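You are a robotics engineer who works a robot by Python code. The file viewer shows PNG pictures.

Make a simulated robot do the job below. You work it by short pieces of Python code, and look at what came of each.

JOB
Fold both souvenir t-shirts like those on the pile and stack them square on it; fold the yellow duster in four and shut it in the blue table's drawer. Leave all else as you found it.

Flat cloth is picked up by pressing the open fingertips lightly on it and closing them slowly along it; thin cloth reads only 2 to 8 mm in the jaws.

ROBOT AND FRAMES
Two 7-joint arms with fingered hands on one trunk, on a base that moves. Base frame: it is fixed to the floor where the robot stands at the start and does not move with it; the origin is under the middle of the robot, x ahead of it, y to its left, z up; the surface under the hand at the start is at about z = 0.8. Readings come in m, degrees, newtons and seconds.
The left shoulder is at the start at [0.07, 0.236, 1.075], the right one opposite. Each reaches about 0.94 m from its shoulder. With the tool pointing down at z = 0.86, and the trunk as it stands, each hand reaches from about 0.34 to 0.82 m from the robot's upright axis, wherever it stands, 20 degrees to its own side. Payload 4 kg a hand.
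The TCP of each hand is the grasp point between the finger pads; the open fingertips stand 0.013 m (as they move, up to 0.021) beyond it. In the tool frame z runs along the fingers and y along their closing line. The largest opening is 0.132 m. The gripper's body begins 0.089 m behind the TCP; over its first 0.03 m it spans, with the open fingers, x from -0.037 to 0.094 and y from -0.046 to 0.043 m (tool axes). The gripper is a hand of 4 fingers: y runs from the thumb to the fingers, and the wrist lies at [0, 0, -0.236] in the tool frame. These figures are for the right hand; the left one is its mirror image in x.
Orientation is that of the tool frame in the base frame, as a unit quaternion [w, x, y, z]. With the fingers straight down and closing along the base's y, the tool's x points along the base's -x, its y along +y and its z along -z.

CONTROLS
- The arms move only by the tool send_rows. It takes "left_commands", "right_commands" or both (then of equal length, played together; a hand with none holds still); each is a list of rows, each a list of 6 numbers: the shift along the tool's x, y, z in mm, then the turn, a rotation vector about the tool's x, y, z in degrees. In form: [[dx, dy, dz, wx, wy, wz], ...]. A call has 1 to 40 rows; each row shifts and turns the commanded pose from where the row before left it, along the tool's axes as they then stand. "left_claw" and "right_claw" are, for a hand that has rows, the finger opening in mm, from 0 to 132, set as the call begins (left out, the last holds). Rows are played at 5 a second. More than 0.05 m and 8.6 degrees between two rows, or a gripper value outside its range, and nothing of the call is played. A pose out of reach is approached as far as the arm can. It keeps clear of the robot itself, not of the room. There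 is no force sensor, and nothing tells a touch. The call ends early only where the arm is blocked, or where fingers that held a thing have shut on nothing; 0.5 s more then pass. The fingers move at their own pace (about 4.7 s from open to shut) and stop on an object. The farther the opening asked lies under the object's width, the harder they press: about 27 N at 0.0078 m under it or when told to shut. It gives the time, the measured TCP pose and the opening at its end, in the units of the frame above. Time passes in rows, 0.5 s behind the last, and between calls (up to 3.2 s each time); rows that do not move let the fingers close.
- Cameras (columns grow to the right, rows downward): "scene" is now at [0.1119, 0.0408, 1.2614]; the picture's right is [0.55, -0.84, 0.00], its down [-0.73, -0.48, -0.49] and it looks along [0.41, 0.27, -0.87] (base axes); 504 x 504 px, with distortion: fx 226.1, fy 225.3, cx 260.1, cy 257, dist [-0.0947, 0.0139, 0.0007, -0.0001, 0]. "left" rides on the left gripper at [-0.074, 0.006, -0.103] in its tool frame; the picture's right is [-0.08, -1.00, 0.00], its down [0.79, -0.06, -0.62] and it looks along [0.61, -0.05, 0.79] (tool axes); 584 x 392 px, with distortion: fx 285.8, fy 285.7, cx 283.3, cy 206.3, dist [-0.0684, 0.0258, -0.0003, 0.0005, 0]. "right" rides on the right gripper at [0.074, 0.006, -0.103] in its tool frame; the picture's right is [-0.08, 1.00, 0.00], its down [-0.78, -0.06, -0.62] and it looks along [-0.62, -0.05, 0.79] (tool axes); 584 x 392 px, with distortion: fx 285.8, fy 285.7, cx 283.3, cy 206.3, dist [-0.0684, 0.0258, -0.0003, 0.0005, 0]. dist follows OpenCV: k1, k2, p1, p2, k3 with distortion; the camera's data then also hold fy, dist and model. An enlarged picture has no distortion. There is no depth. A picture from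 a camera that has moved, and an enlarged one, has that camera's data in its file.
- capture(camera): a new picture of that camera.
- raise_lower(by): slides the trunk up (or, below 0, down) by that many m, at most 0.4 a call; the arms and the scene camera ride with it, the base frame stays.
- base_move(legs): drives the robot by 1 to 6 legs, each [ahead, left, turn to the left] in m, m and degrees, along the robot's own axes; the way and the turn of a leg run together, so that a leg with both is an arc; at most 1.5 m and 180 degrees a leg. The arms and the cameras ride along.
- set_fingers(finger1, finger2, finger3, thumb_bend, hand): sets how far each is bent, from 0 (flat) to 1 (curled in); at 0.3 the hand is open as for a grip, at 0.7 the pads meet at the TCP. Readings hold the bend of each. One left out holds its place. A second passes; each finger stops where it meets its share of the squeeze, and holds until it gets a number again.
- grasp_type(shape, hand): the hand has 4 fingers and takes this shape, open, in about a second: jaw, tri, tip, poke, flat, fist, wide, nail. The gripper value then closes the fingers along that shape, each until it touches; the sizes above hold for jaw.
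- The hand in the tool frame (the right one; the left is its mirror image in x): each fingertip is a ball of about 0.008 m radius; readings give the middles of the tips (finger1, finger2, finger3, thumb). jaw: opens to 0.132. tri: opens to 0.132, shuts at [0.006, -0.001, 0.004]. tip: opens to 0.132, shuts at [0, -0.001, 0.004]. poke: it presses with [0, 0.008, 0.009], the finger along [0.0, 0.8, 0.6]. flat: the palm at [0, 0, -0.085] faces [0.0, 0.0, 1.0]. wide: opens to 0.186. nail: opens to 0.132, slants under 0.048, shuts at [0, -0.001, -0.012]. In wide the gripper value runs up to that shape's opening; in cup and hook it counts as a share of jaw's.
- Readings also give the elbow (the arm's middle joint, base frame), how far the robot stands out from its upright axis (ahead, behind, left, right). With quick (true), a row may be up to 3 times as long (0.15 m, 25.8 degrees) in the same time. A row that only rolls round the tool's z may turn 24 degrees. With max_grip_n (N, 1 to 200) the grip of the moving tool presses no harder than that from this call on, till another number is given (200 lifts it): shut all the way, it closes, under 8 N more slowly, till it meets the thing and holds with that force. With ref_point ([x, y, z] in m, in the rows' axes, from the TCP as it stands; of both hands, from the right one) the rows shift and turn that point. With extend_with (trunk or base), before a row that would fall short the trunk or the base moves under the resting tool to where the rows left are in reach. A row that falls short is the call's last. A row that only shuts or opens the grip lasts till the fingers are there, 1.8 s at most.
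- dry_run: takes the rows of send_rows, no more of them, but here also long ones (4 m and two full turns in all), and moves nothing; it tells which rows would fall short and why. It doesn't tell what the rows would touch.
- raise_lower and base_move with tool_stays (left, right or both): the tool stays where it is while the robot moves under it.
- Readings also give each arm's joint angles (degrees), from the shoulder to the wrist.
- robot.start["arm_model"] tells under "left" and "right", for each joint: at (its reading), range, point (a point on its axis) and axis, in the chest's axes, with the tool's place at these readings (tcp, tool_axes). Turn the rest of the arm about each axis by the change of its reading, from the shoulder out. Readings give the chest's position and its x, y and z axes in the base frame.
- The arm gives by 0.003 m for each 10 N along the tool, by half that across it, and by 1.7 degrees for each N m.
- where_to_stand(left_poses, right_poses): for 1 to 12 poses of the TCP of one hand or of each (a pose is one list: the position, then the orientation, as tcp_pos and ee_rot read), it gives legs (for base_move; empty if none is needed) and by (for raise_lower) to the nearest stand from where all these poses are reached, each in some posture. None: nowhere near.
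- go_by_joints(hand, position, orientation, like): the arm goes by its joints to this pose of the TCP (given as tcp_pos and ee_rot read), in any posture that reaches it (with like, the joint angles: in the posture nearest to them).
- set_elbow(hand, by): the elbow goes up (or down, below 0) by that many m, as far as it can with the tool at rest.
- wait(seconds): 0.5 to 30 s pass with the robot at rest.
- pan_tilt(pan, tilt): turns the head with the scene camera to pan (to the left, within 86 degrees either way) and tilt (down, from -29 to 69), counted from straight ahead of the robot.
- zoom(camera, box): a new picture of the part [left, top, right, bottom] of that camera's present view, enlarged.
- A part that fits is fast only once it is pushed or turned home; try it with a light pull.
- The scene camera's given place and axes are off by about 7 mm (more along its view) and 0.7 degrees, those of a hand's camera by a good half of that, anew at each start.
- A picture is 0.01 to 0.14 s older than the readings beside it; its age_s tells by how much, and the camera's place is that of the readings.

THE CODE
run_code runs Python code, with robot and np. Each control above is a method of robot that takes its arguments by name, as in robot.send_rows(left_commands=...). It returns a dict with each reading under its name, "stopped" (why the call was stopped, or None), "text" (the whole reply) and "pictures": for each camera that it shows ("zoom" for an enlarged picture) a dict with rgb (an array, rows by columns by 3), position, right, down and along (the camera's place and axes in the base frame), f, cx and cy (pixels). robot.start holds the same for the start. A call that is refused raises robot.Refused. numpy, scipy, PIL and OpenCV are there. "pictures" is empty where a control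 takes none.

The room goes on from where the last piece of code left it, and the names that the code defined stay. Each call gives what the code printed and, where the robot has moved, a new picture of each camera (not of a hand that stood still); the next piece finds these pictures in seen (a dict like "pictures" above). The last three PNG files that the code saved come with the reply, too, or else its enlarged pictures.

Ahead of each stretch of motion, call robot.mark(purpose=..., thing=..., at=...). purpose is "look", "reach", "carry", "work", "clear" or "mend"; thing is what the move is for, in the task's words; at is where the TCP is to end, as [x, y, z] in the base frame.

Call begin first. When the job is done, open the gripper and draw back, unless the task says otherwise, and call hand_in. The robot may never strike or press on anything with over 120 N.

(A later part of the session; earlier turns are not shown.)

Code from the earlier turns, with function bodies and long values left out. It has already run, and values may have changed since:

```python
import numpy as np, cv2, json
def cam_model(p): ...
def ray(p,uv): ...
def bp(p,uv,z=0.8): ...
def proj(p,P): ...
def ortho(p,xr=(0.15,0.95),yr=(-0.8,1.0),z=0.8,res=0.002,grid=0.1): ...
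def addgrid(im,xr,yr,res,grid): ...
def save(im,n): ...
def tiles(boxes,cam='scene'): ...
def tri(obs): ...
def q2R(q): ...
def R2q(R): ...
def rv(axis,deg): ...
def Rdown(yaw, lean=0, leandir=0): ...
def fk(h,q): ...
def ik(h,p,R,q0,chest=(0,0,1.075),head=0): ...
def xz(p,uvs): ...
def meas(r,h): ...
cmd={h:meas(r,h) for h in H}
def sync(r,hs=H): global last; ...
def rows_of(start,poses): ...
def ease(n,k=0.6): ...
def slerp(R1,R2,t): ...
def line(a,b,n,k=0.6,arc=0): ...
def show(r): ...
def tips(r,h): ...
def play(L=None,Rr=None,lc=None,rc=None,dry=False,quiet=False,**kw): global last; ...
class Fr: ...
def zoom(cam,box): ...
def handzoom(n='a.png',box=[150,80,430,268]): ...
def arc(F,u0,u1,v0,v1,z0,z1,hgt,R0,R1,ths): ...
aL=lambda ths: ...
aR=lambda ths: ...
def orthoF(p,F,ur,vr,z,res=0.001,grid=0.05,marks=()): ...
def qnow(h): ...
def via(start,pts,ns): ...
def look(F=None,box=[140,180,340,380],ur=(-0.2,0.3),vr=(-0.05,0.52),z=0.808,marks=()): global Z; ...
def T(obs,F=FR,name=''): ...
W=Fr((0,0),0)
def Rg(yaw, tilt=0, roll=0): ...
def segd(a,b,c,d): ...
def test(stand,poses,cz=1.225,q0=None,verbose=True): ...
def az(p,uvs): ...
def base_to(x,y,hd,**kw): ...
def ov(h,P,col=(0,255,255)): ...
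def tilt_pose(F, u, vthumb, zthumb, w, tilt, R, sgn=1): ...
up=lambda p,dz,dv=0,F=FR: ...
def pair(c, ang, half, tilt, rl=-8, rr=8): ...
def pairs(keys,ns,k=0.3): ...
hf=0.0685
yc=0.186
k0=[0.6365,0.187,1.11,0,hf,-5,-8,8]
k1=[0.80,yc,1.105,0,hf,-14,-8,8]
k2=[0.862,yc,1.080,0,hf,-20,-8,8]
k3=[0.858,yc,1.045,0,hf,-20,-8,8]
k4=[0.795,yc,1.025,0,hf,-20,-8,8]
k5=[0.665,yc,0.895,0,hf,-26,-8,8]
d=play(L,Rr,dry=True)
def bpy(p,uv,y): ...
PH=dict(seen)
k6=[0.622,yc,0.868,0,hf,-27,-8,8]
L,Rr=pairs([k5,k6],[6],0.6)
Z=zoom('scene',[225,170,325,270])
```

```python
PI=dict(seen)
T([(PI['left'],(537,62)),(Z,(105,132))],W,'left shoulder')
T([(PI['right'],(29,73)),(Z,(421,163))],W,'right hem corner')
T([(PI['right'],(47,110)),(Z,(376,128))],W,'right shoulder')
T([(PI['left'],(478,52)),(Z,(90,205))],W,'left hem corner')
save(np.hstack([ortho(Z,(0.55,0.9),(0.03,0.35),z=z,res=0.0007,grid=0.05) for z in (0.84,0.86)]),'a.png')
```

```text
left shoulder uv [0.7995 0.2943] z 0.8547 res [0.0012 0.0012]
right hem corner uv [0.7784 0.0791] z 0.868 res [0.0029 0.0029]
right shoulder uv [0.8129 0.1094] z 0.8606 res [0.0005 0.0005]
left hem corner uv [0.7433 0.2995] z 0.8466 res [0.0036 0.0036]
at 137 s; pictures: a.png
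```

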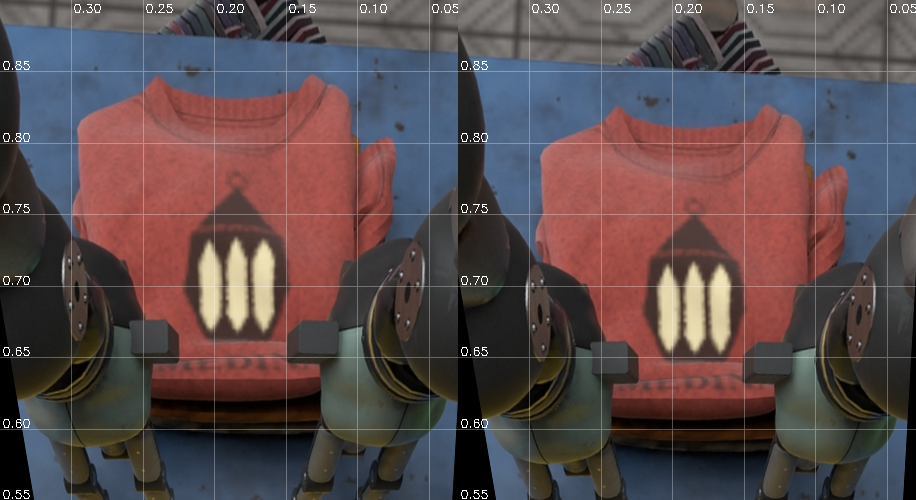

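```python
robot.mark(purpose='clear',thing='let go of the folded red t-shirt',at=[0.56,0.08,0.93])
k7=[0.619,yc,0.869,0,hf,-27,-8,8]
k8=[0.600,yc,0.905,0,hf,-20,-8,8]
k9=[0.58,yc,0.935,0,0.125,-10,-4,4]
L,Rr=pairs([k6,k7,k8,k9],[6,3,4],0.2)
r=play(L,Rr,34,34)
Z=zoom('scene',[225,170,325,270]);save(Z['rgb'],'b.png')
save(np.hstack([ortho(Z,(0.55,0.9),(0.03,0.35),z=z,res=0.0007,grid=0.05) for z in (0.84,0.86)]),'a.png')
```

```text
t 140.7 stopped None base [0.1198, 0.1895, 0.0] chest [0.1246, 0.189, 1.2235]
left tcp [0.5802 0.3111 0.9342] err mm [ 0.2  0.1 -0.8] deg [0. 0. 0.] open 0.0353 bend [0.0, 0.6, 0.0, 0.59] q [121.3, 30.7, -123.9, 126.8, -57.2, 1.5, 1.3]
   tips z [0.9272 0.9252 0.9295 0.9356] tool [ 0.0008  0.0245  0.0049  0.0003 -0.0268  0.0033]
right tcp [0.5801 0.0614 0.9352] err mm [0.1 0.4 0.2] deg [ 0.2 -0.1  0.2] open 0.0358 bend [0.01, 0.6, 0.02, 0.59] q [119.4, 33.2, -121.3, 127.2, -60.0, 0.8, -0.2]
   tips z [0.928  0.9255 0.9304 0.9366] tool [ 0.0003  0.0253  0.0054  0.0006 -0.0267  0.0033]
at 141 s; pictures: scene, right, left, b.png, a.png
```

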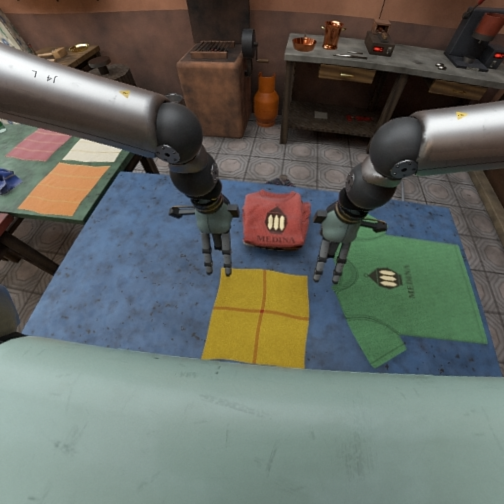

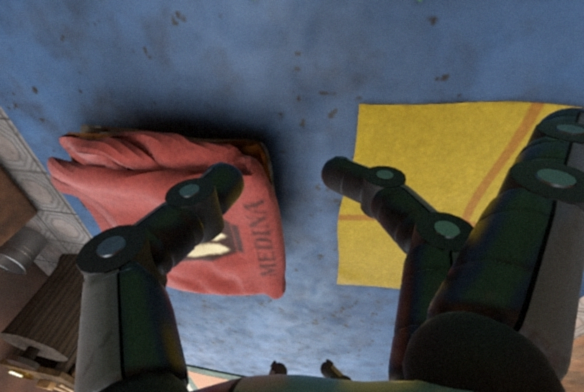

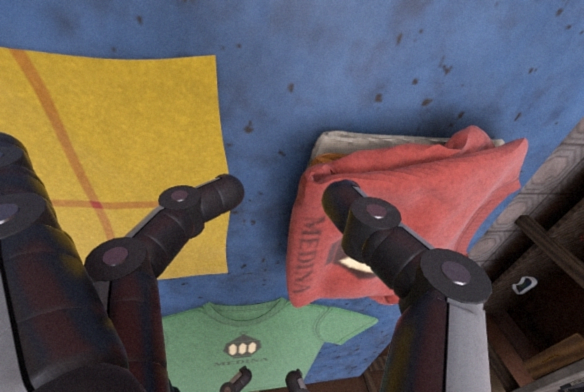

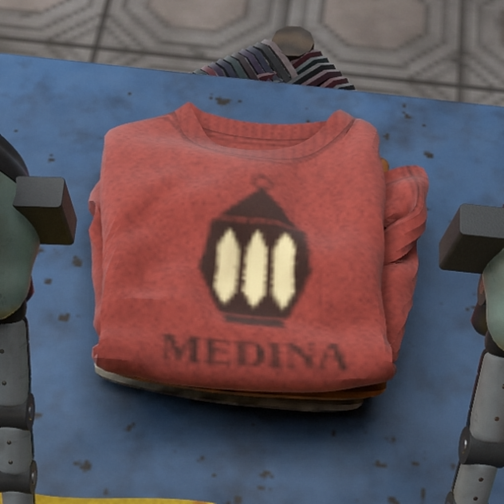

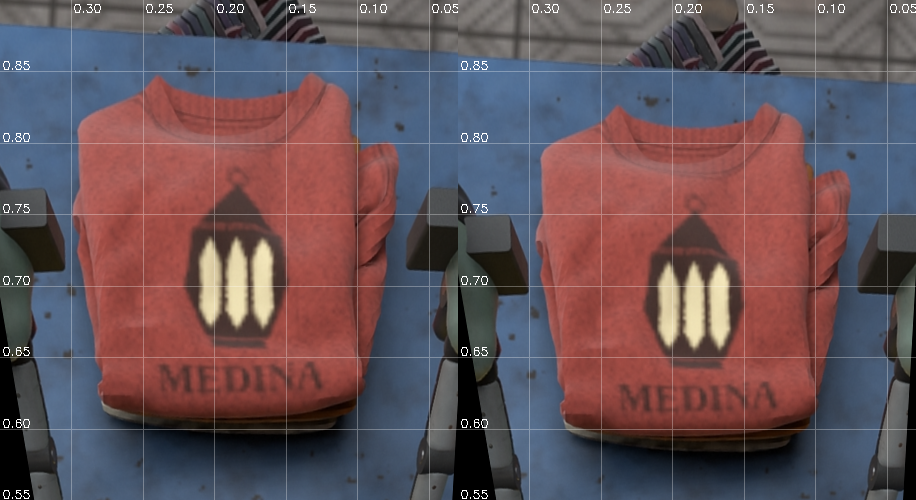

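```python
PJ=dict(seen)
za=zoom('left',[270,100,540,281]);zb=zoom('right',[30,100,300,281])
save(np.hstack([za['rgb'],zb['rgb']]),'a.png')
T([(PJ['left'],(311,222)),(Z,(172,350))],W,'M')
T([(PJ['right'],(256,208)),(Z,(337,357))],W,'A')
T([(PJ['right'],(60,140)),(Z,(422,167))],W,'hem corner')
T([(PJ['left'],(527,140)),(Z,(105,132))],W,'left shoulder')
T([(PJ['left'],(475,127)),(Z,(90,205))],W,'left hem')
T([(PJ['right'],(233,224)),(Z,(290,306))],W,'pane bottom r')
T([(PJ['left'],(337,262)),(Z,(224,304))],W,'pane bottom l')
```

```text
M uv [0.6176 0.2297] z 0.8701 res [0.0041 0.0041]
A uv [0.6191 0.134 ] z 0.8682 res [0.0012 0.0012]
hem corner uv [0.7823 0.0785] z 0.8598 res [0.0017 0.0017]
left shoulder uv [0.8014 0.2947] z 0.8563 res [0.0037 0.0037]
left hem uv [0.7524 0.2998] z 0.842 res [0.0068 0.0068]
pane bottom r uv [0.6499 0.162 ] z 0.8654 res [0.0035 0.0035]
pane bottom l uv [0.6386 0.2017] z 0.8918 res [0.0048 0.0048]
at 141 s; pictures: a.png
```

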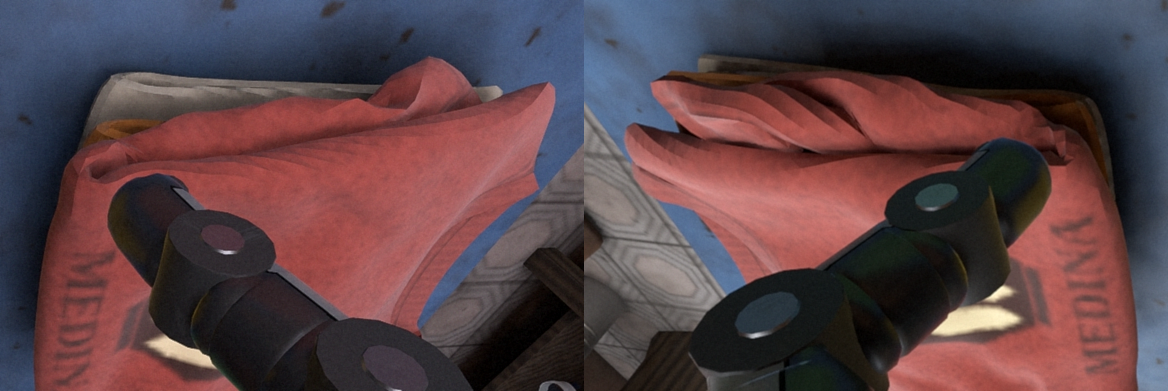

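```python
FG=Fr((0.562,0.009),-3.2)
RGl=Rg(270-3.2,1.5,0);RGr=Rg(90-3.2,1.5,0)
P_=lambda u,z:((FG.w(u,-0.05,z),RGl),(FG.w(u,-0.43,z),RGr))
for cz in (1.225,1.325):
    test((0.0,-0.17,0),[('pick',*P_(-0.106,0.817)),('up',*P_(-0.106,1.19)),('back',*P_(-0.25,1.19)),('mid',*P_(-0.1,1.0)),('end',*P_(0.09,0.83))],cz)
```

```text
(0.0, -0.17, 0) 1.225 worst 0.0
pick | l [  97.   31. -118.  111.  -63.   -2.   75.] e0 a0 | r [  96.   50. -117.  117.  -67.   -6.   69.] e0 a0 d 0.389
up | l [ 152.   25. -124.  107.  -70.   52.   72.] e0 a0 | r [ 159.   37. -133.  113.  -77.   50.   65.] e0 a0 d 0.389
back | l [ 155.   40. -104.  133.  -73.   56.   93.] e0 a0 | r [ 167.   53. -114.  139.  -84.   59.   83.] e0 a0 d 0.389
mid | l [ 126.   31. -120.  118.  -65.   23.   81.] e0 a0 | r [ 131.   48. -125.  124.  -72.   20.   75.] e0 a0 d 0.389
end | l [  94.   11. -120.   58.  -66.   20.   47.] e0 a0 | r [  96.   29. -119.   69.  -66.   15.   46.] e0 a0 d 0.389
(0.0, -0.17, 0) 1.325 worst 25.7
pick | l [  79.   30. -113.  100.  -62.  -13.   65.] e0 a0 | r [  76.   48. -108.  106.  -63.  -16.   58.] e0 a0 d 0.389
up | l [ 139.   30. -120.  116.  -67.   36.   79.] e0 a0 | r [ 145.   45. -127.  122.  -74.   34.   73.] e0 a0 d 0.389
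back | l [ 142.   41. -104.  144.  -68.   39.  103.] e0 a0 | r [ 143.   57. -105.  144.  -84.   43.   89.] e20 a3 d 0.389
mid | l [ 111.   31. -120.  116.  -64.    9.   79.] e0 a0 | r [ 113.   49. -122.  122.  -69.    6.   73.] e0 a0 d 0.389
end | l [  79.    6. -113.   40.  -65.   12.   36.] e0 a0 | r [  80.   25. -110.   56.  -64.    7.   37.] e0 a0 d 0.389
at 141 s; pictures: none, as the robot has not moved
```

```python
robot.mark(purpose='reach',thing='the shoulder and hem of the green t-shirt',at=list(FG.w(-0.106,-0.43,0.817)))
r=base_to(0.0,-0.17,0)
Z=zoom('scene',[130,130,380,380]);ZG=Z
L=line(cmd['left'],(FG.w(-0.106,-0.043,0.855),RGl),14,k=0.5);Rr=line(cmd['right'],(FG.w(-0.106,-0.432,0.855),RGr),14,k=0.5)
r=play(L,Rr,30,30)
save(orthoF(ZG,FG,(-0.33,0.3),(-0.5,0.06),0.804,0.0008),'a.png')
```

```text
base [0.0071, -0.1687, 0.3] None
t 147.4 stopped None base [0.0071, -0.1688, 0.3] chest [0.0079, -0.1671, 1.2236]
left tcp [ 0.4548 -0.028   0.8549] err mm [ 1.   0.  -0.1] deg [ 0.1 -0.  -0. ] open 0.0305 bend [0.01, 0.61, 0.07, 0.61] q [106.1, 30.4, -121.3, 116.4, -62.0, 2.5, 79.4]
   tips z [0.8698 0.8508 0.8633 0.8509] tool [ 0.0004  0.0221  0.0046  0.0001 -0.0242  0.0034]
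right tcp [ 0.4324 -0.4159  0.8551] err mm [0.3 0.5 0.1] deg [-0.   0.  -0.2] open 0.03 bend [0.02, 0.61, 0.01, 0.61] q [106.9, 51.5, -122.7, 123.1, -66.7, -1.3, 71.9]
   tips z [0.8678 0.8514 0.8692 0.8523] tool [-0.0004  0.0225  0.0043 -0.0003 -0.0241  0.0022]
at 147 s; pictures: scene, right, left, a.png
```

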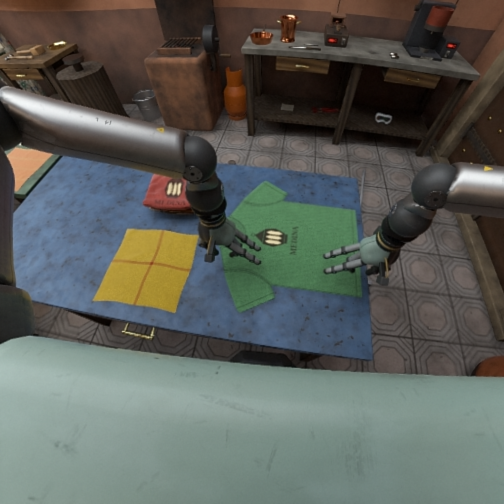

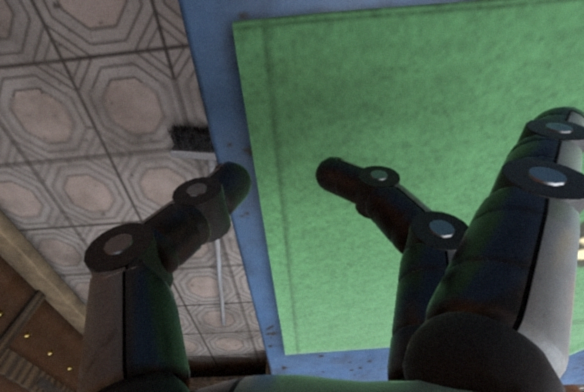

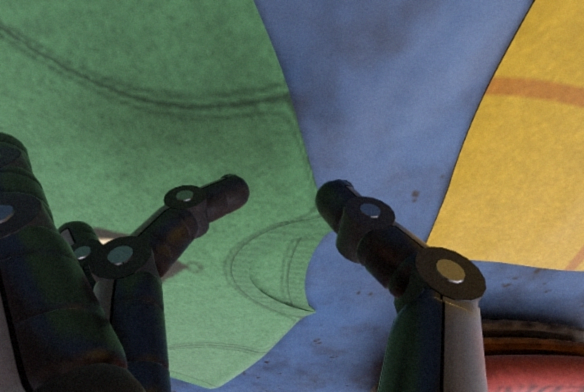

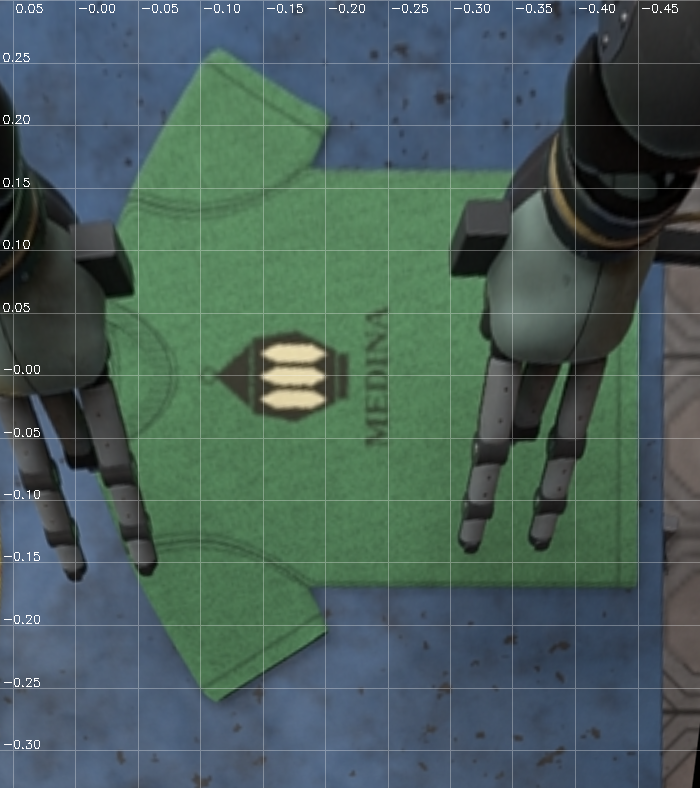

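```python
print('shoulder',FG.uv(bp(seen['left'],[(253,0),(288,91),(305,150),(316,205),(333,230),(315,312)],0.803)))
print('hem',FG.uv(bp(seen['right'],[(231,24),(243,95),(254,165),(285,354),(180,0),(200,100),(480,5)],0.803)))
```

```text
shoulder [[-0.1743 -0.0621]
 [-0.1355 -0.043 ]
 [-0.1021 -0.0299]
 [-0.0616 -0.0172]
 [-0.0398 -0.0014]
 [ 0.0698  0.0017]]
hem [[-0.1684 -0.4504]
 [-0.1351 -0.4501]
 [-0.0921 -0.4502]
 [ 0.1662 -0.4508]
 [-0.1799 -0.4715]
 [-0.1348 -0.4736]
 [-0.1673 -0.3336]]
at 147 s; pictures: none, as the robot has not moved
```

```python
RGl=Rg(270-3.2,2.5,0);RGr=Rg(90-3.2,3.5,0)
gL=(-0.104,-0.045);gR=(-0.106,-0.436)
r=play(line(cmd['left'],(FG.w(*gL,0.8148),RGl),5,k=0.9),line(cmd['right'],(FG.w(*gR,0.8155),RGr),5,k=0.9))
handzoom()
```

```text
t 148.9 stopped None base [0.0071, -0.1688, 0.3] chest [0.0067, -0.1669, 1.2238]
left tcp [ 0.4557 -0.03    0.8157] err mm [0.  0.1 0.9] deg [ 0.3 -0.1 -0. ] open 0.0305 bend [0.01, 0.61, 0.07, 0.61] q [100.9, 29.7, -122.8, 113.0, -59.0, -1.2, 76.7]
   tips z [0.8321 0.8119 0.8255 0.8114] tool [ 0.0004  0.0221  0.0046  0.0001 -0.0242  0.0034]
right tcp [ 0.4322 -0.4199  0.8185] err mm [0.4 0.5 3. ] deg [-0.5  0.  -0.2] open 0.0308 bend [0.02, 0.61, 0.01, 0.61] q [101.7, 52.4, -123.8, 120.0, -62.3, -4.6, 67.7]
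   tips z [0.8338 0.8154 0.8353 0.8144] tool [-0.0004  0.0225  0.0043 -0.0013 -0.0226  0.0029]
at 149 s; pictures: scene, right, left, a.png
```

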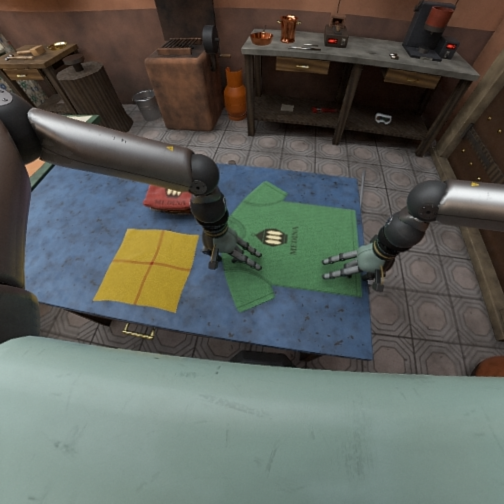

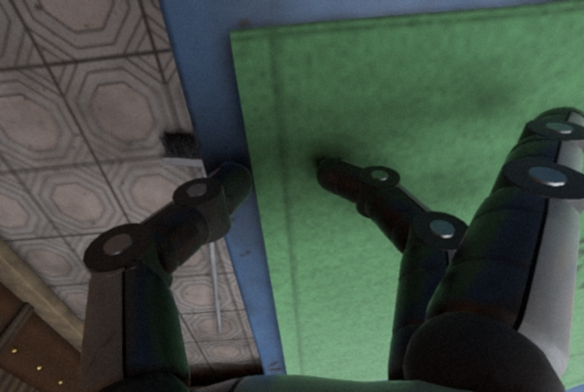

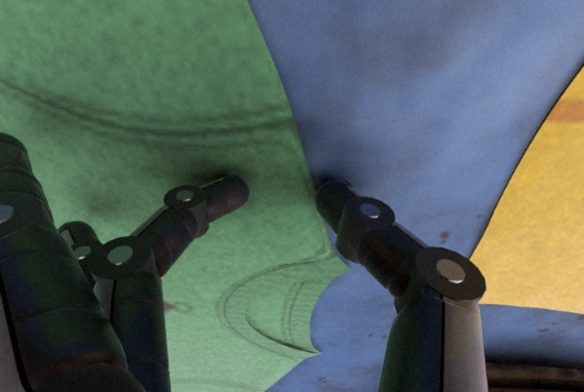

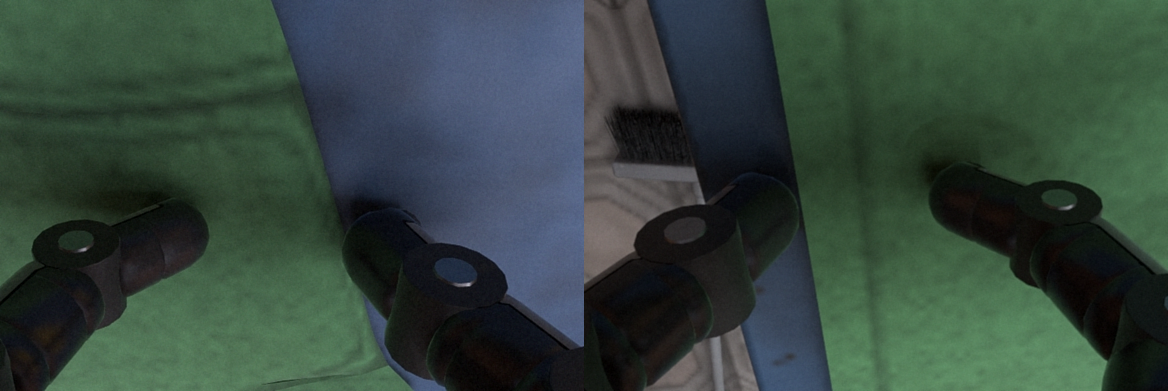

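```python
print('broom end',tri([(seen['right'],(220,333)),(seen['scene'],(361.5,174))]))
robot.mark(purpose='work',thing='turn the green t-shirt over and fold its first side',at=list(FG.w(0.07,-0.42,0.83)))
L=[(FG.w(gL[0],gL[1]-0.014*min(1,i/5.5),0.8135),RGl) for i in range(1,9)]
Rr=[(FG.w(gR[0],gR[1]+0.014*min(1,i/5.5),0.8162),RGr) for i in range(1,9)]
vL,vR=-0.057,-0.424
L+=line(L[-1],(FG.w(-0.100,vL,0.852),RGl),4);Rr+=line(Rr[-1],(FG.w(-0.102,vR,0.854),RGr),4)
r=play(L,Rr,0,0)
def bright(im,g=0.6): return (255*(im/255.)**g).astype(np.uint8)
def handzoom(n='a.png',box=[150,80,430,268],g=0.7):
    save(bright(np.hstack([zoom('left',box)['rgb'],zoom('right',box)['rgb']]),g),n)
handzoom();save(zoom('scene',[190,170,400,380])['rgb'],'b.png')
```

```text
broom end (array([ 1.7801, -0.9051,  0.1194]), [0.010160705233395018, 0.010160705233395014])
t 152.5 stopped None base [0.0071, -0.1688, 0.3] chest [0.0081, -0.167, 1.2233]
left tcp [ 0.4599 -0.0417  0.8515] err mm [ 0.9  0.6 -0.5] deg [ 0.2 -0.1 -0. ] open 0.0 bend [0.18, 0.71, 0.15, 0.7] q [104.9, 29.0, -120.4, 114.6, -61.5, 2.8, 79.3]
   tips z [0.8546 0.8472 0.8561 0.85  ] tool [ 0.      0.0066  0.0046 -0.0006 -0.0036  0.0014]
right tcp [ 0.4369 -0.4076  0.8533] err mm [ 0.4  1.  -0.7] deg [-0.1  0.1 -0.1] open 0.0 bend [0.23, 0.7, 0.18, 0.7] q [106.0, 51.7, -121.9, 122.2, -65.3, -0.5, 71.0]
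   tips z [0.8547 0.8476 0.8582 0.8483] tool [ 0.0004  0.0068  0.0061 -0.0002 -0.0108  0.0044]
at 153 s; pictures: scene, right, left, a.png, b.png
```

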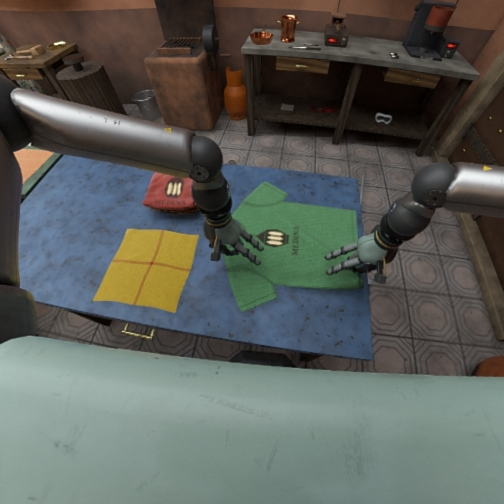

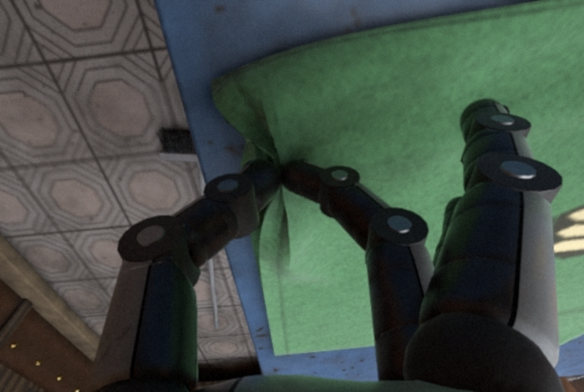

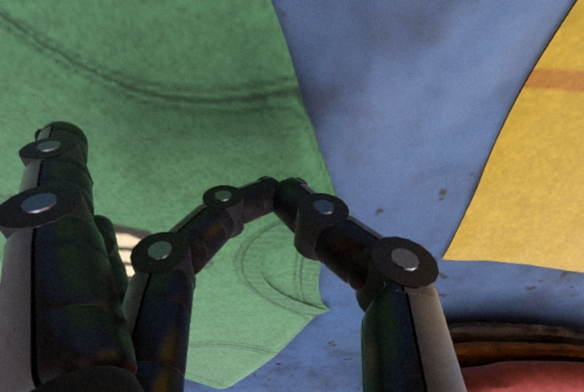

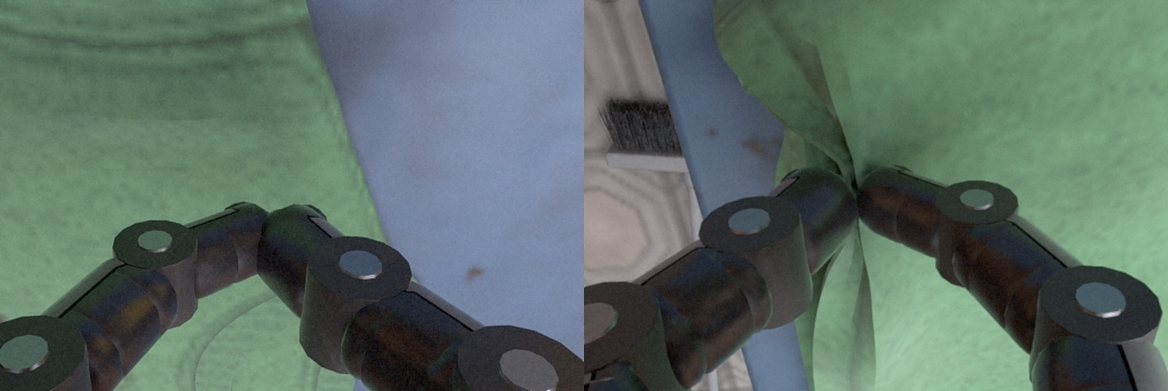

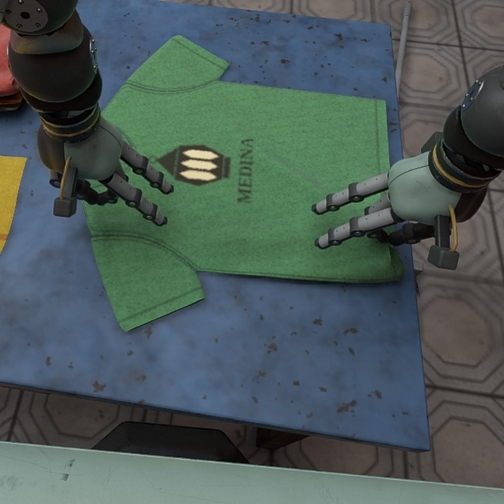

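```python
PK=dict(seen)
save(bright(np.hstack([zoom('right',[195,60,345,200])['rgb'],zoom('right',[215,170,345,300])['rgb']]),0.6),'a.png')
print('shoulder',FG.uv(bp(seen['left'],[(271,0),(297,88),(330,185),(328,309)],0.803)))
save(bright(zoom('scene',[325,240,395,310])['rgb'],0.7),'b.png')
```

```text
shoulder [[-0.1689 -0.068 ]
 [-0.1322 -0.0526]
 [-0.075  -0.0256]
 [ 0.0627 -0.0023]]
at 153 s; pictures: a.png, b.png
```

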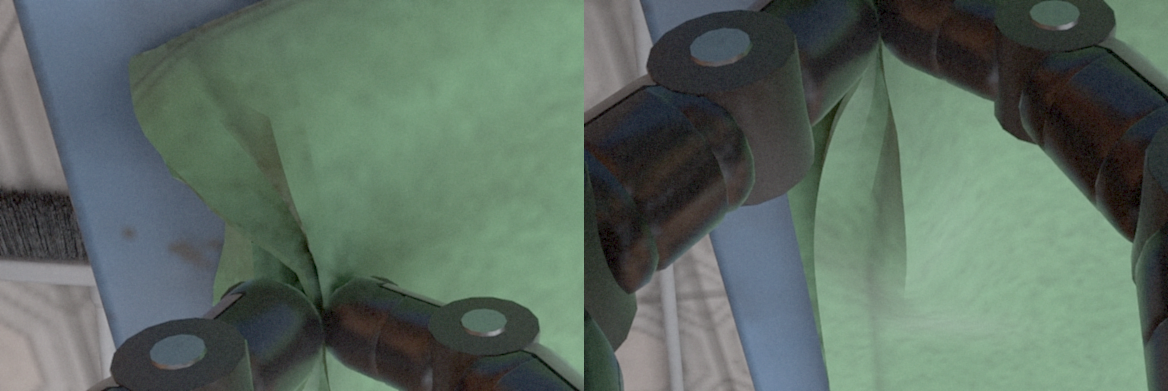

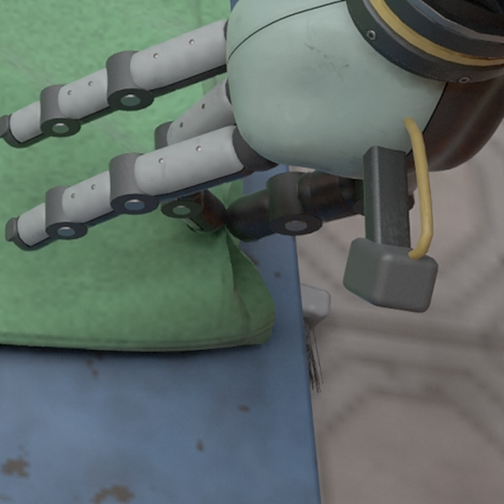

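```python
robot.mark(purpose='mend',thing='grip the green t-shirt anew at hem corner and shoulder',at=list(FG.w(-0.155,-0.42,0.817)))
RGl=Rg(270-3.2,1.5,0);RGr=Rg(90-3.2,1.5,0)
r=play(None,line(cmd['right'],(FG.w(-0.108,-0.438,0.825),RGr),3),quiet=True)
L=via(cmd['left'],[(FG.w(-0.101,-0.062,0.845),RGl),(FG.w(-0.102,-0.066,0.835),RGl)],[5,6])
Rr=via(cmd['right'],[(FG.w(-0.108,-0.438,0.828),RGr),(FG.w(-0.125,-0.430,0.846),RGr),(FG.w(-0.154,-0.418,0.838),RGr)],[5,3,3])
r=play(L,Rr,34,32)
handzoom()
```

```text
t 156.3 stopped None base [0.0071, -0.1688, 0.3] chest [0.0079, -0.1672, 1.224]
left tcp [ 0.4568 -0.0499  0.835 ] err mm [0.3 1.3 0. ] deg [-0.3  0.1 -0. ] open 0.0347 bend [0.01, 0.6, 0.01, 0.59] q [102.6, 26.8, -120.7, 113.2, -61.0, 1.1, 80.1]
   tips z [0.8503 0.8307 0.851  0.8311] tool [ 0.0004  0.0252  0.0051 -0.0002 -0.027   0.003 ]
right tcp [ 0.3852 -0.3985  0.8378] err mm [ 0.3  1.3 -0.2] deg [-0.1 -0.1 -0.1] open 0.0322 bend [0.01, 0.6, 0.01, 0.6] q [103.9, 51.3, -123.2, 130.9, -65.9, -7.5, 78.9]
   tips z [0.8519 0.8337 0.8517 0.8345] tool [ 0.0001  0.0238  0.0047  0.0001 -0.0266  0.0027]
at 156 s; pictures: scene, right, left, a.png
```

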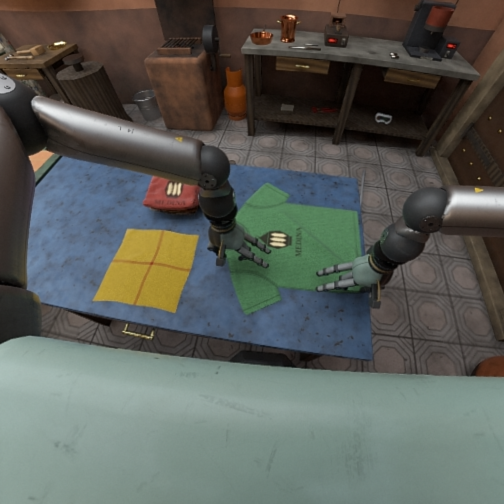

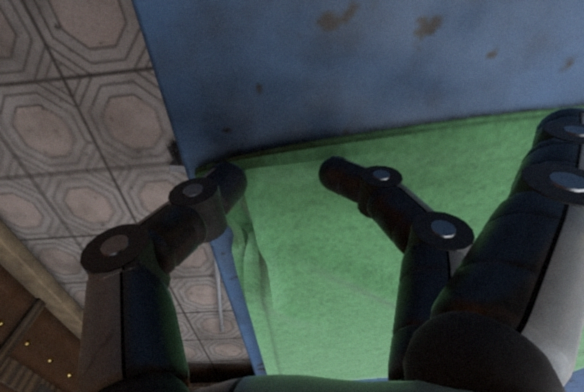

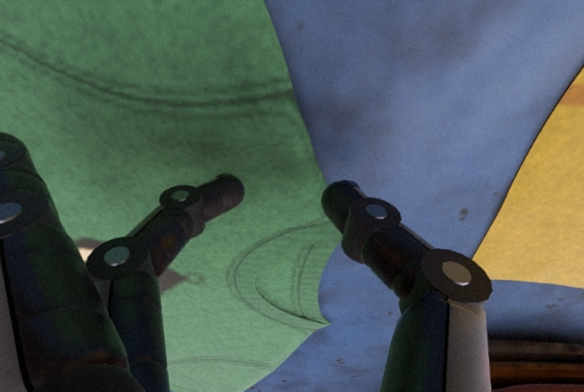

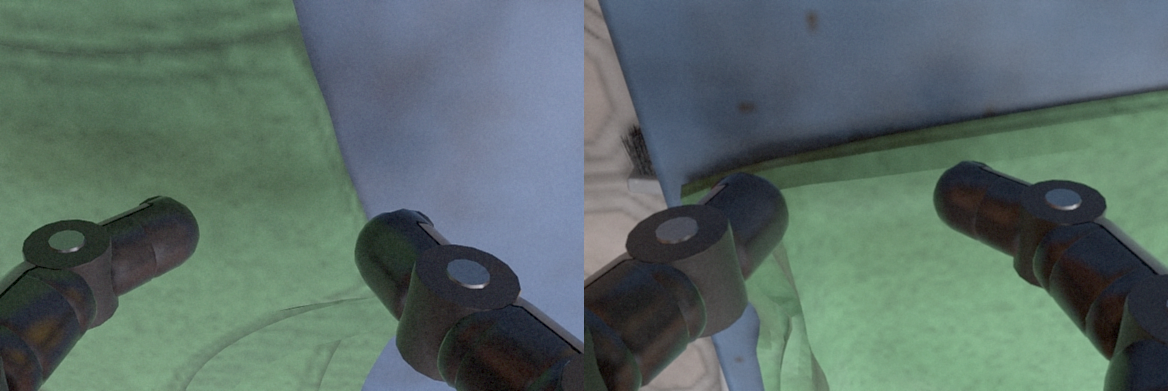

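```python
print('shoulder',FG.uv(bp(seen['left'],[(263,0),(290,82),(307,140),(326,187),(329,322)],0.803)))
print('side',FG.uv(bp(seen['right'],[(197,168),(240,155),(330,138),(450,118),(555,105)],0.803)))
print('hem',FG.uv(bp(seen['right'],[(232,235),(243,300),(265,375),(170,130)],0.803)))
Z=zoom('scene',[200,170,400,370]);save(bright(Z['rgb'],0.8),'b.png')
save(orthoF(Z,FG,(-0.33,0.3),(-0.5,0.06),0.804,0.0008),'a.png')
```

```text
shoulder [[-0.1719 -0.0781]
 [-0.1419 -0.0647]
 [-0.1144 -0.0535]
 [-0.087  -0.0392]
 [ 0.054  -0.012 ]]
side [[-0.1512 -0.4652]
 [-0.1569 -0.44  ]
 [-0.1624 -0.3915]
 [-0.1685 -0.3294]
 [-0.1714 -0.2754]]
hem [[-0.0987 -0.4555]
 [-0.0241 -0.4607]
 [ 0.1315 -0.4611]
 [-0.1746 -0.4733]]
at 156 s; pictures: b.png, a.png
```

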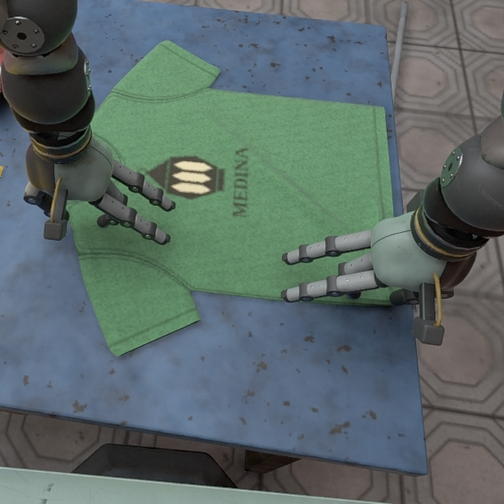

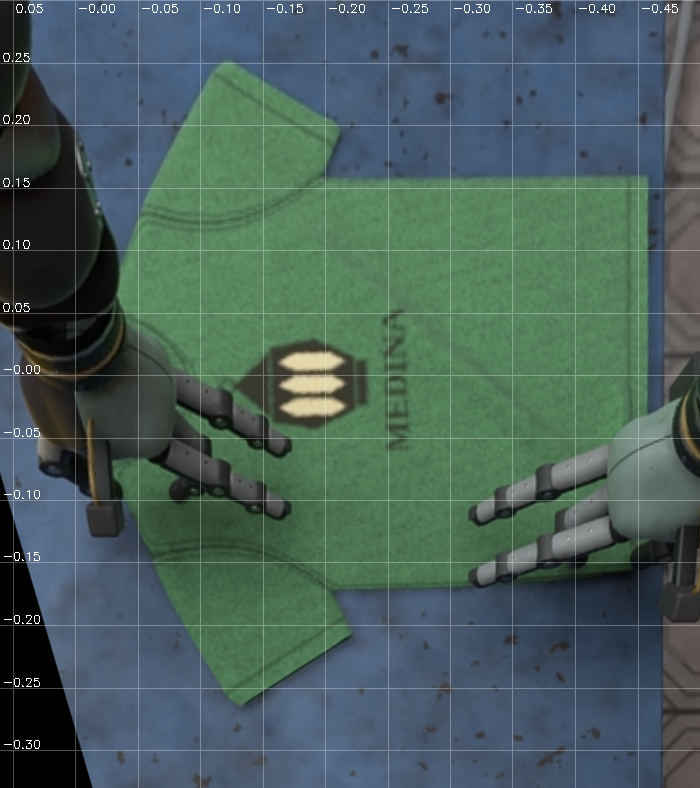

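```python
gL=(-0.110,-0.085);gR=(-0.147,-0.426)
r=play(line(cmd['left'],(FG.w(*gL,0.8125),RGl),4,k=0.9),line(cmd['right'],(FG.w(*gR,0.8155),RGr),4,k=0.9))
handzoom()
```

```text
t 157.6 stopped None base [0.0071, -0.1687, 0.3] chest [0.0062, -0.1666, 1.2249]
left tcp [ 0.4483 -0.0681  0.8155] err mm [0.9 1.6 3. ] deg [ 0.2 -0.2  0.1] open 0.0358 bend [0.01, 0.61, 0.01, 0.58] q [100.5, 22.7, -121.9, 112.0, -59.4, -1.1, 82.8]
   tips z [0.8297 0.8116 0.8305 0.8119] tool [ 0.0001  0.0236  0.0044 -0.0002 -0.027   0.003 ]
right tcp [ 0.3915 -0.4067  0.8182] err mm [0.1 1.4 2.7] deg [-0.1 -0.1 -0.1] open 0.0333 bend [0.01, 0.6, 0.01, 0.6] q [101.7, 51.4, -125.0, 127.6, -63.4, -9.2, 75.2]
   tips z [0.8323 0.8141 0.8321 0.815 ] tool [ 0.0001  0.0238  0.0047  0.0001 -0.0244  0.0026]
at 158 s; pictures: scene, right, left, a.png
```

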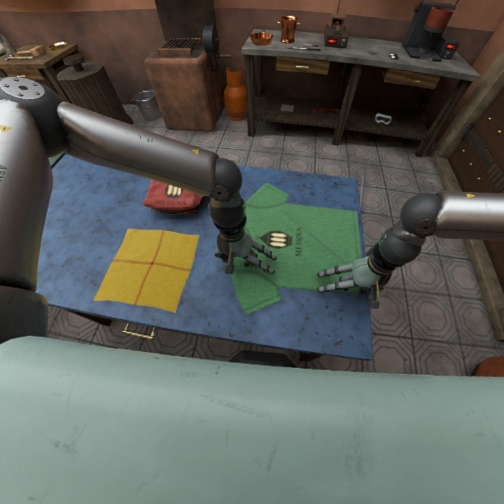

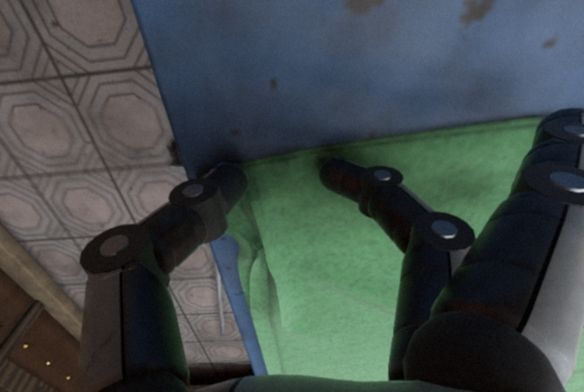

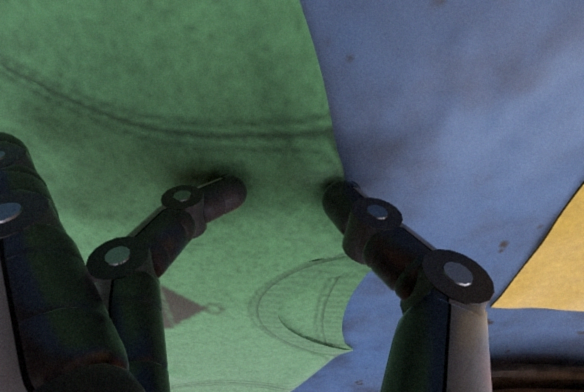

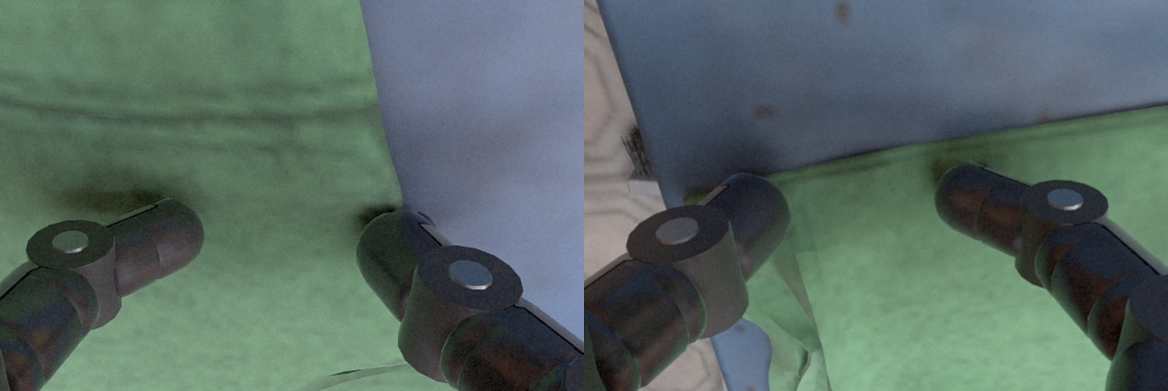

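```python
RGl=Rg(270-3.2,0,0);RGr=Rg(90-3.2,1.0,0)
L=[(FG.w(gL[0],gL[1]-0.017*min(1,i/6.3),0.8125),RGl) for i in range(1,10)]
Rr=[(FG.w(gR[0]+0.001,gR[1]+0.015*min(1,i/6),0.8155),RGr) for i in range(1,10)]
vL,vR=-0.096,-0.410
L+=line(L[-1],(FG.w(-0.106,vL,0.852),RGl),4);Rr+=line(Rr[-1],(FG.w(-0.120,vR,0.862),RGr),4)
r=play(L,Rr,0,0)
handzoom();save(bright(zoom('scene',[190,170,400,380])['rgb'],0.8),'b.png')
```

```text
STOPPED t: 160.9
left_tcp_pos: [0.4508, -0.0796, 0.8521]
left_ee_rot: [0.002, 1.0, -0.027, 0.001]
left_opening: 0.0056
left_shape: tip
left_bend: [0.23, 0.73, 0.18, 0.65]
left_fingertips: [[-0.0233, 0.0821, 0.0036], [0.0005, 0.0023, 0.0026], [0.0229, 0.0859, 0.0003], [0.0002, -0.0147, 0.0011]]
left_joint angles: [103.8, 21.5, -118.3, 113.1, -63.6, 2.9, 85.7]
left_elbow: [0.399, 0.173, 1.2901]
right_tcp_pos: [0.4198, -0.3926, 0.8616]
right_ee_rot: [0.0, 0.029, 1.0, 0.008]
right_opening: 0.0
right_shape: tip
right_bend: [0.01, 0.71, 0.01, 0.7]
right_fingertips: [[0.0232, 0.1031, -0.0114], [-0.0008, 0.0046, 0.006], [-0.0233, 0.1017, -0.0114], [0.0003, -0.0112, 0.0042]]
right_joint angles: [106.0, 48.4, -120.3, 126.0, -68.3, -1.9, 77.9]
right_elbow: [0.321, -0.6421, 1.279]
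left joints allow a turn about the tool's z of: [270.0, -90.0]
right joints allow a turn about the tool's z of: [90.0, -250.0]
trunk travel left (down, up): [-0.704, 0.236]
robot x, y, heading: [0.0071, -0.1688, 0.3]
stands out: [0.49, 0.29, 0.41, 0.56]
chest position: [0.008, -0.1675, 1.2244]
chest axes: [[1.0, 0.0048, -0.0036], [-0.0048, 1.0, 0.0007], [0.0036, -0.0007, 1.0]]
head pan, tilt: [5.0, 60.1]
stopped in row 13 (right hand): the held thing left the tool; the commanded pose is now the measured one
t 160.9 stopped stopped in row 13 (right hand): the held thing left the tool; the commanded pose is now the measured one base [0.0071, -0.1688, 0.3] chest [0.008, -0.1675, 1.2244]
left tcp [ 0.4508 -0.0796  0.8521] err mm [-0.   1.3  0.1] deg [-0.2 -0.1  0.1] open 0.0056 bend [0.23, 0.73, 0.18, 0.65] q [103.8, 21.5, -118.3, 113.1, -63.6, 2.9, 85.7]
   tips z [0.8488 0.8495 0.8522 0.8509] tool [ 0.0005  0.0023  0.0026  0.0002 -0.0147  0.0011]
right tcp [ 0.4198 -0.3926  0.8616] err mm [ 0.5  1.1 -0.4] deg [-0.1  0.  -0.1] open 0.0 bend [0.01, 0.71, 0.01, 0.7] q [106.0, 48.4, -120.3, 126.0, -68.3, -1.9, 77.9]
   tips z [0.8747 0.8557 0.8746 0.8572] tool [-0.0008  0.0046  0.006   0.0003 -0.0112  0.0042]
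at 161 s; pictures: scene, right, left, a.png, b.png
```

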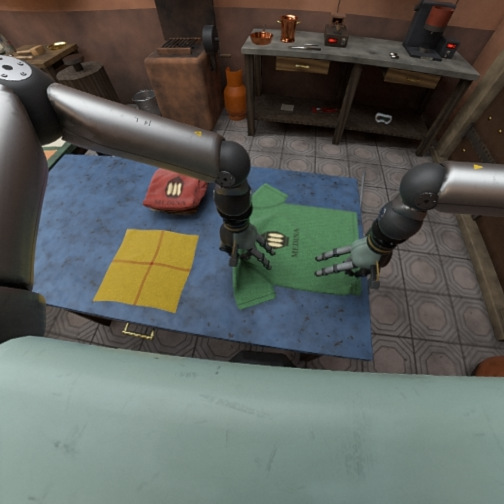

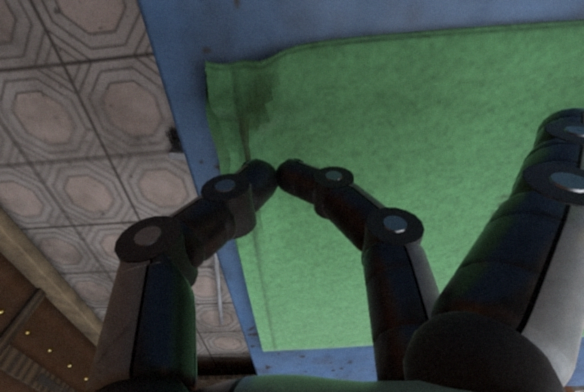

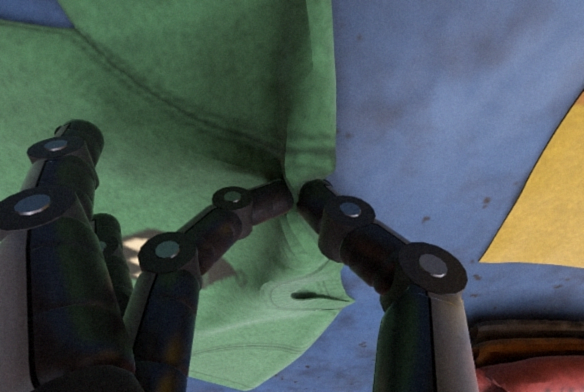

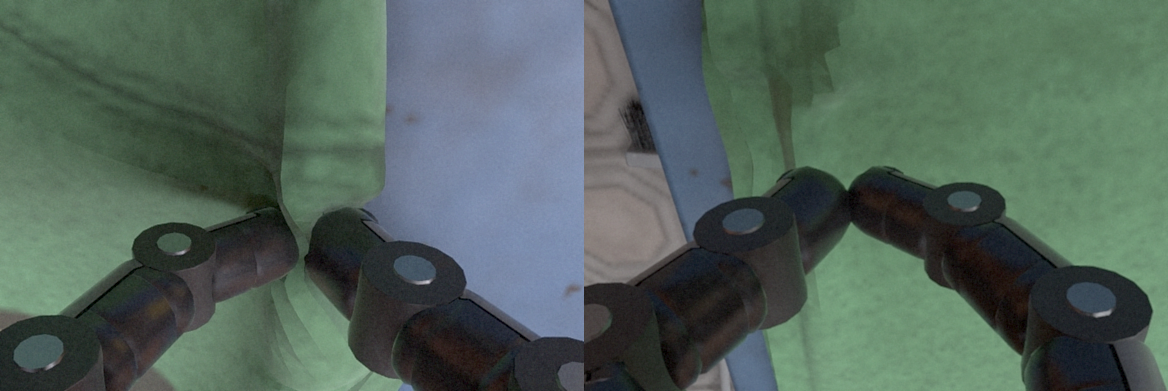

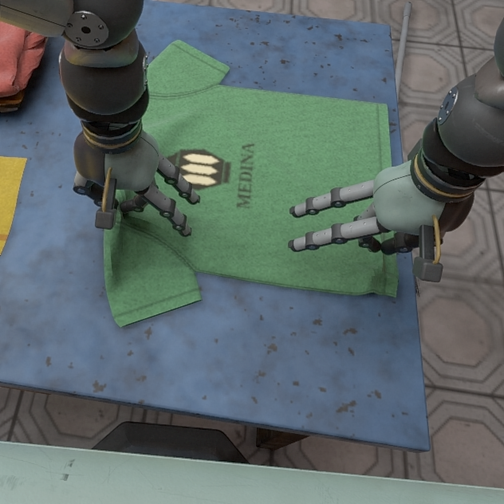

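```python
sync(r)
e=FG.uv(bp(seen['right'],[(205,62),(265,60),(300,44),(400,33),(210,120),(216,165)],0.803));print(e)
RGr=Rg(90-3.2,0,0)
gR=(e[2,0]+0.017,e[0,1]+0.010+0.029);print(gR)
Rr=via(cmd['right'],[(FG.w(*gR,0.836),RGr),(FG.w(*gR,0.8150),RGr)],[7,4])
r=play(None,Rr,None,40)
handzoom()
```

```text
[[-0.1659 -0.4462]
 [-0.164  -0.4148]
 [-0.1701 -0.3962]
 [-0.1715 -0.3457]
 [-0.1346 -0.4507]
 [-0.1045 -0.4537]]
(np.float64(-0.15307870248323707), np.float64(-0.4071892800417699))
t 163.5 stopped None base [0.0071, -0.1688, 0.3] chest [0.0071, -0.1668, 1.2246]
left tcp [ 0.4505 -0.0791  0.8521] err mm [-0.3  0.5  0. ] deg [0. 0. 0.] open 0.0056 bend [0.26, 0.73, 0.18, 0.65] q [103.8, 21.5, -118.4, 113.0, -63.6, 2.8, 85.6]
   tips z [0.8489 0.8495 0.8522 0.8509] tool [ 0.0005  0.0023  0.0026  0.0002 -0.0147  0.0011]
right tcp [ 0.3866 -0.3887  0.8185] err mm [0.2 0.3 3.5] deg [-0.1 -0.2  0.1] open 0.0406 bend [0.01, 0.58, 0.01, 0.58] q [99.7, 47.4, -122.3, 128.5, -66.0, -10.4, 80.5]
   tips z [0.8296 0.8133 0.8298 0.8151] tool [ 0.0004  0.0273  0.0051 -0.0002 -0.0305  0.0035]
at 164 s; pictures: scene, right, a.png
```

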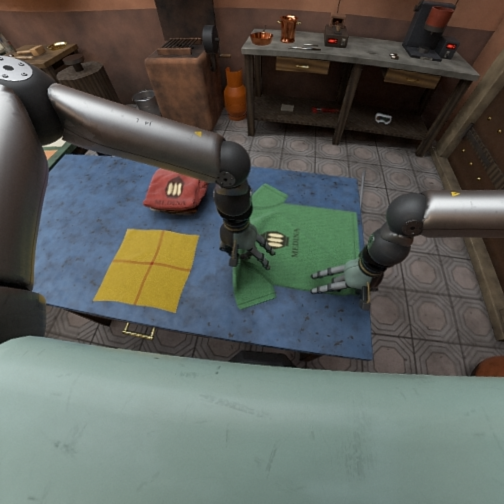

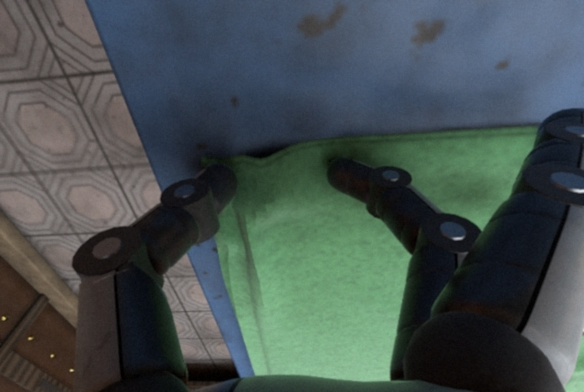

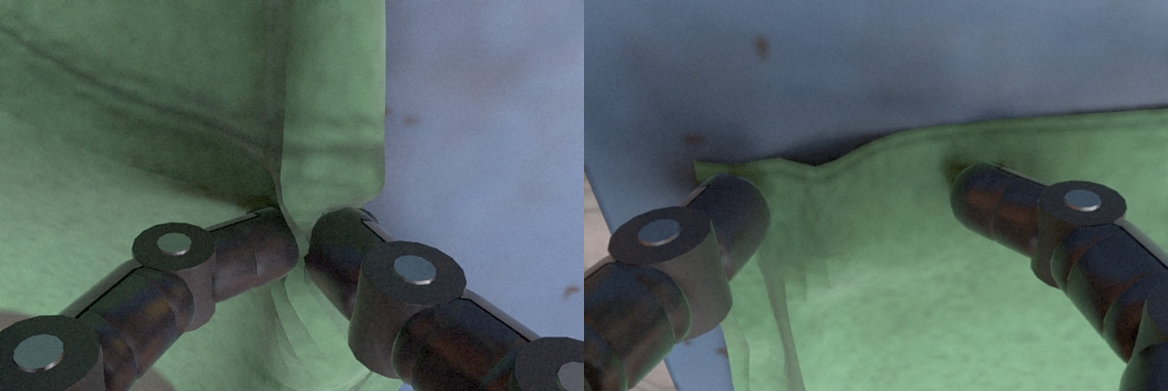

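```python
Rr=[(FG.w(gR[0]+0.003*min(1,i/7.3),gR[1]+0.014*min(1,i/7.3),0.8152),RGr) for i in range(1,11)]
vR=gR[1]+0.012
Rr+=line(Rr[-1],(FG.w(-0.122,vR,0.862),RGr),4)
r=play(None,Rr,None,0)
handzoom()
```

```text
t 167.1 stopped None base [0.0071, -0.1688, 0.3] chest [0.0081, -0.1673, 1.2254]
left tcp [ 0.4511 -0.0797  0.8517] err mm [ 0.3 -0.1 -0.4] deg [0. 0. 0.] open 0.0056 bend [0.26, 0.73, 0.18, 0.65] q [103.7, 21.5, -118.4, 113.0, -63.6, 2.8, 85.7]
   tips z [0.8485 0.8491 0.8518 0.8505] tool [ 0.0005  0.0023  0.0026  0.0002 -0.0147  0.0011]
right tcp [ 0.4181 -0.3784  0.8618] err mm [-0.   0.4 -0.2] deg [ 0.  0. -0.] open 0.002 bend [0.13, 0.72, 0.14, 0.65] q [105.2, 45.4, -119.2, 126.1, -69.1, -2.1, 81.1]
   tips z [0.8629 0.8571 0.8629 0.8587] tool [-0.0001  0.0018  0.0047 -0.0002 -0.0165  0.0031]
at 167 s; pictures: scene, right, a.png
```

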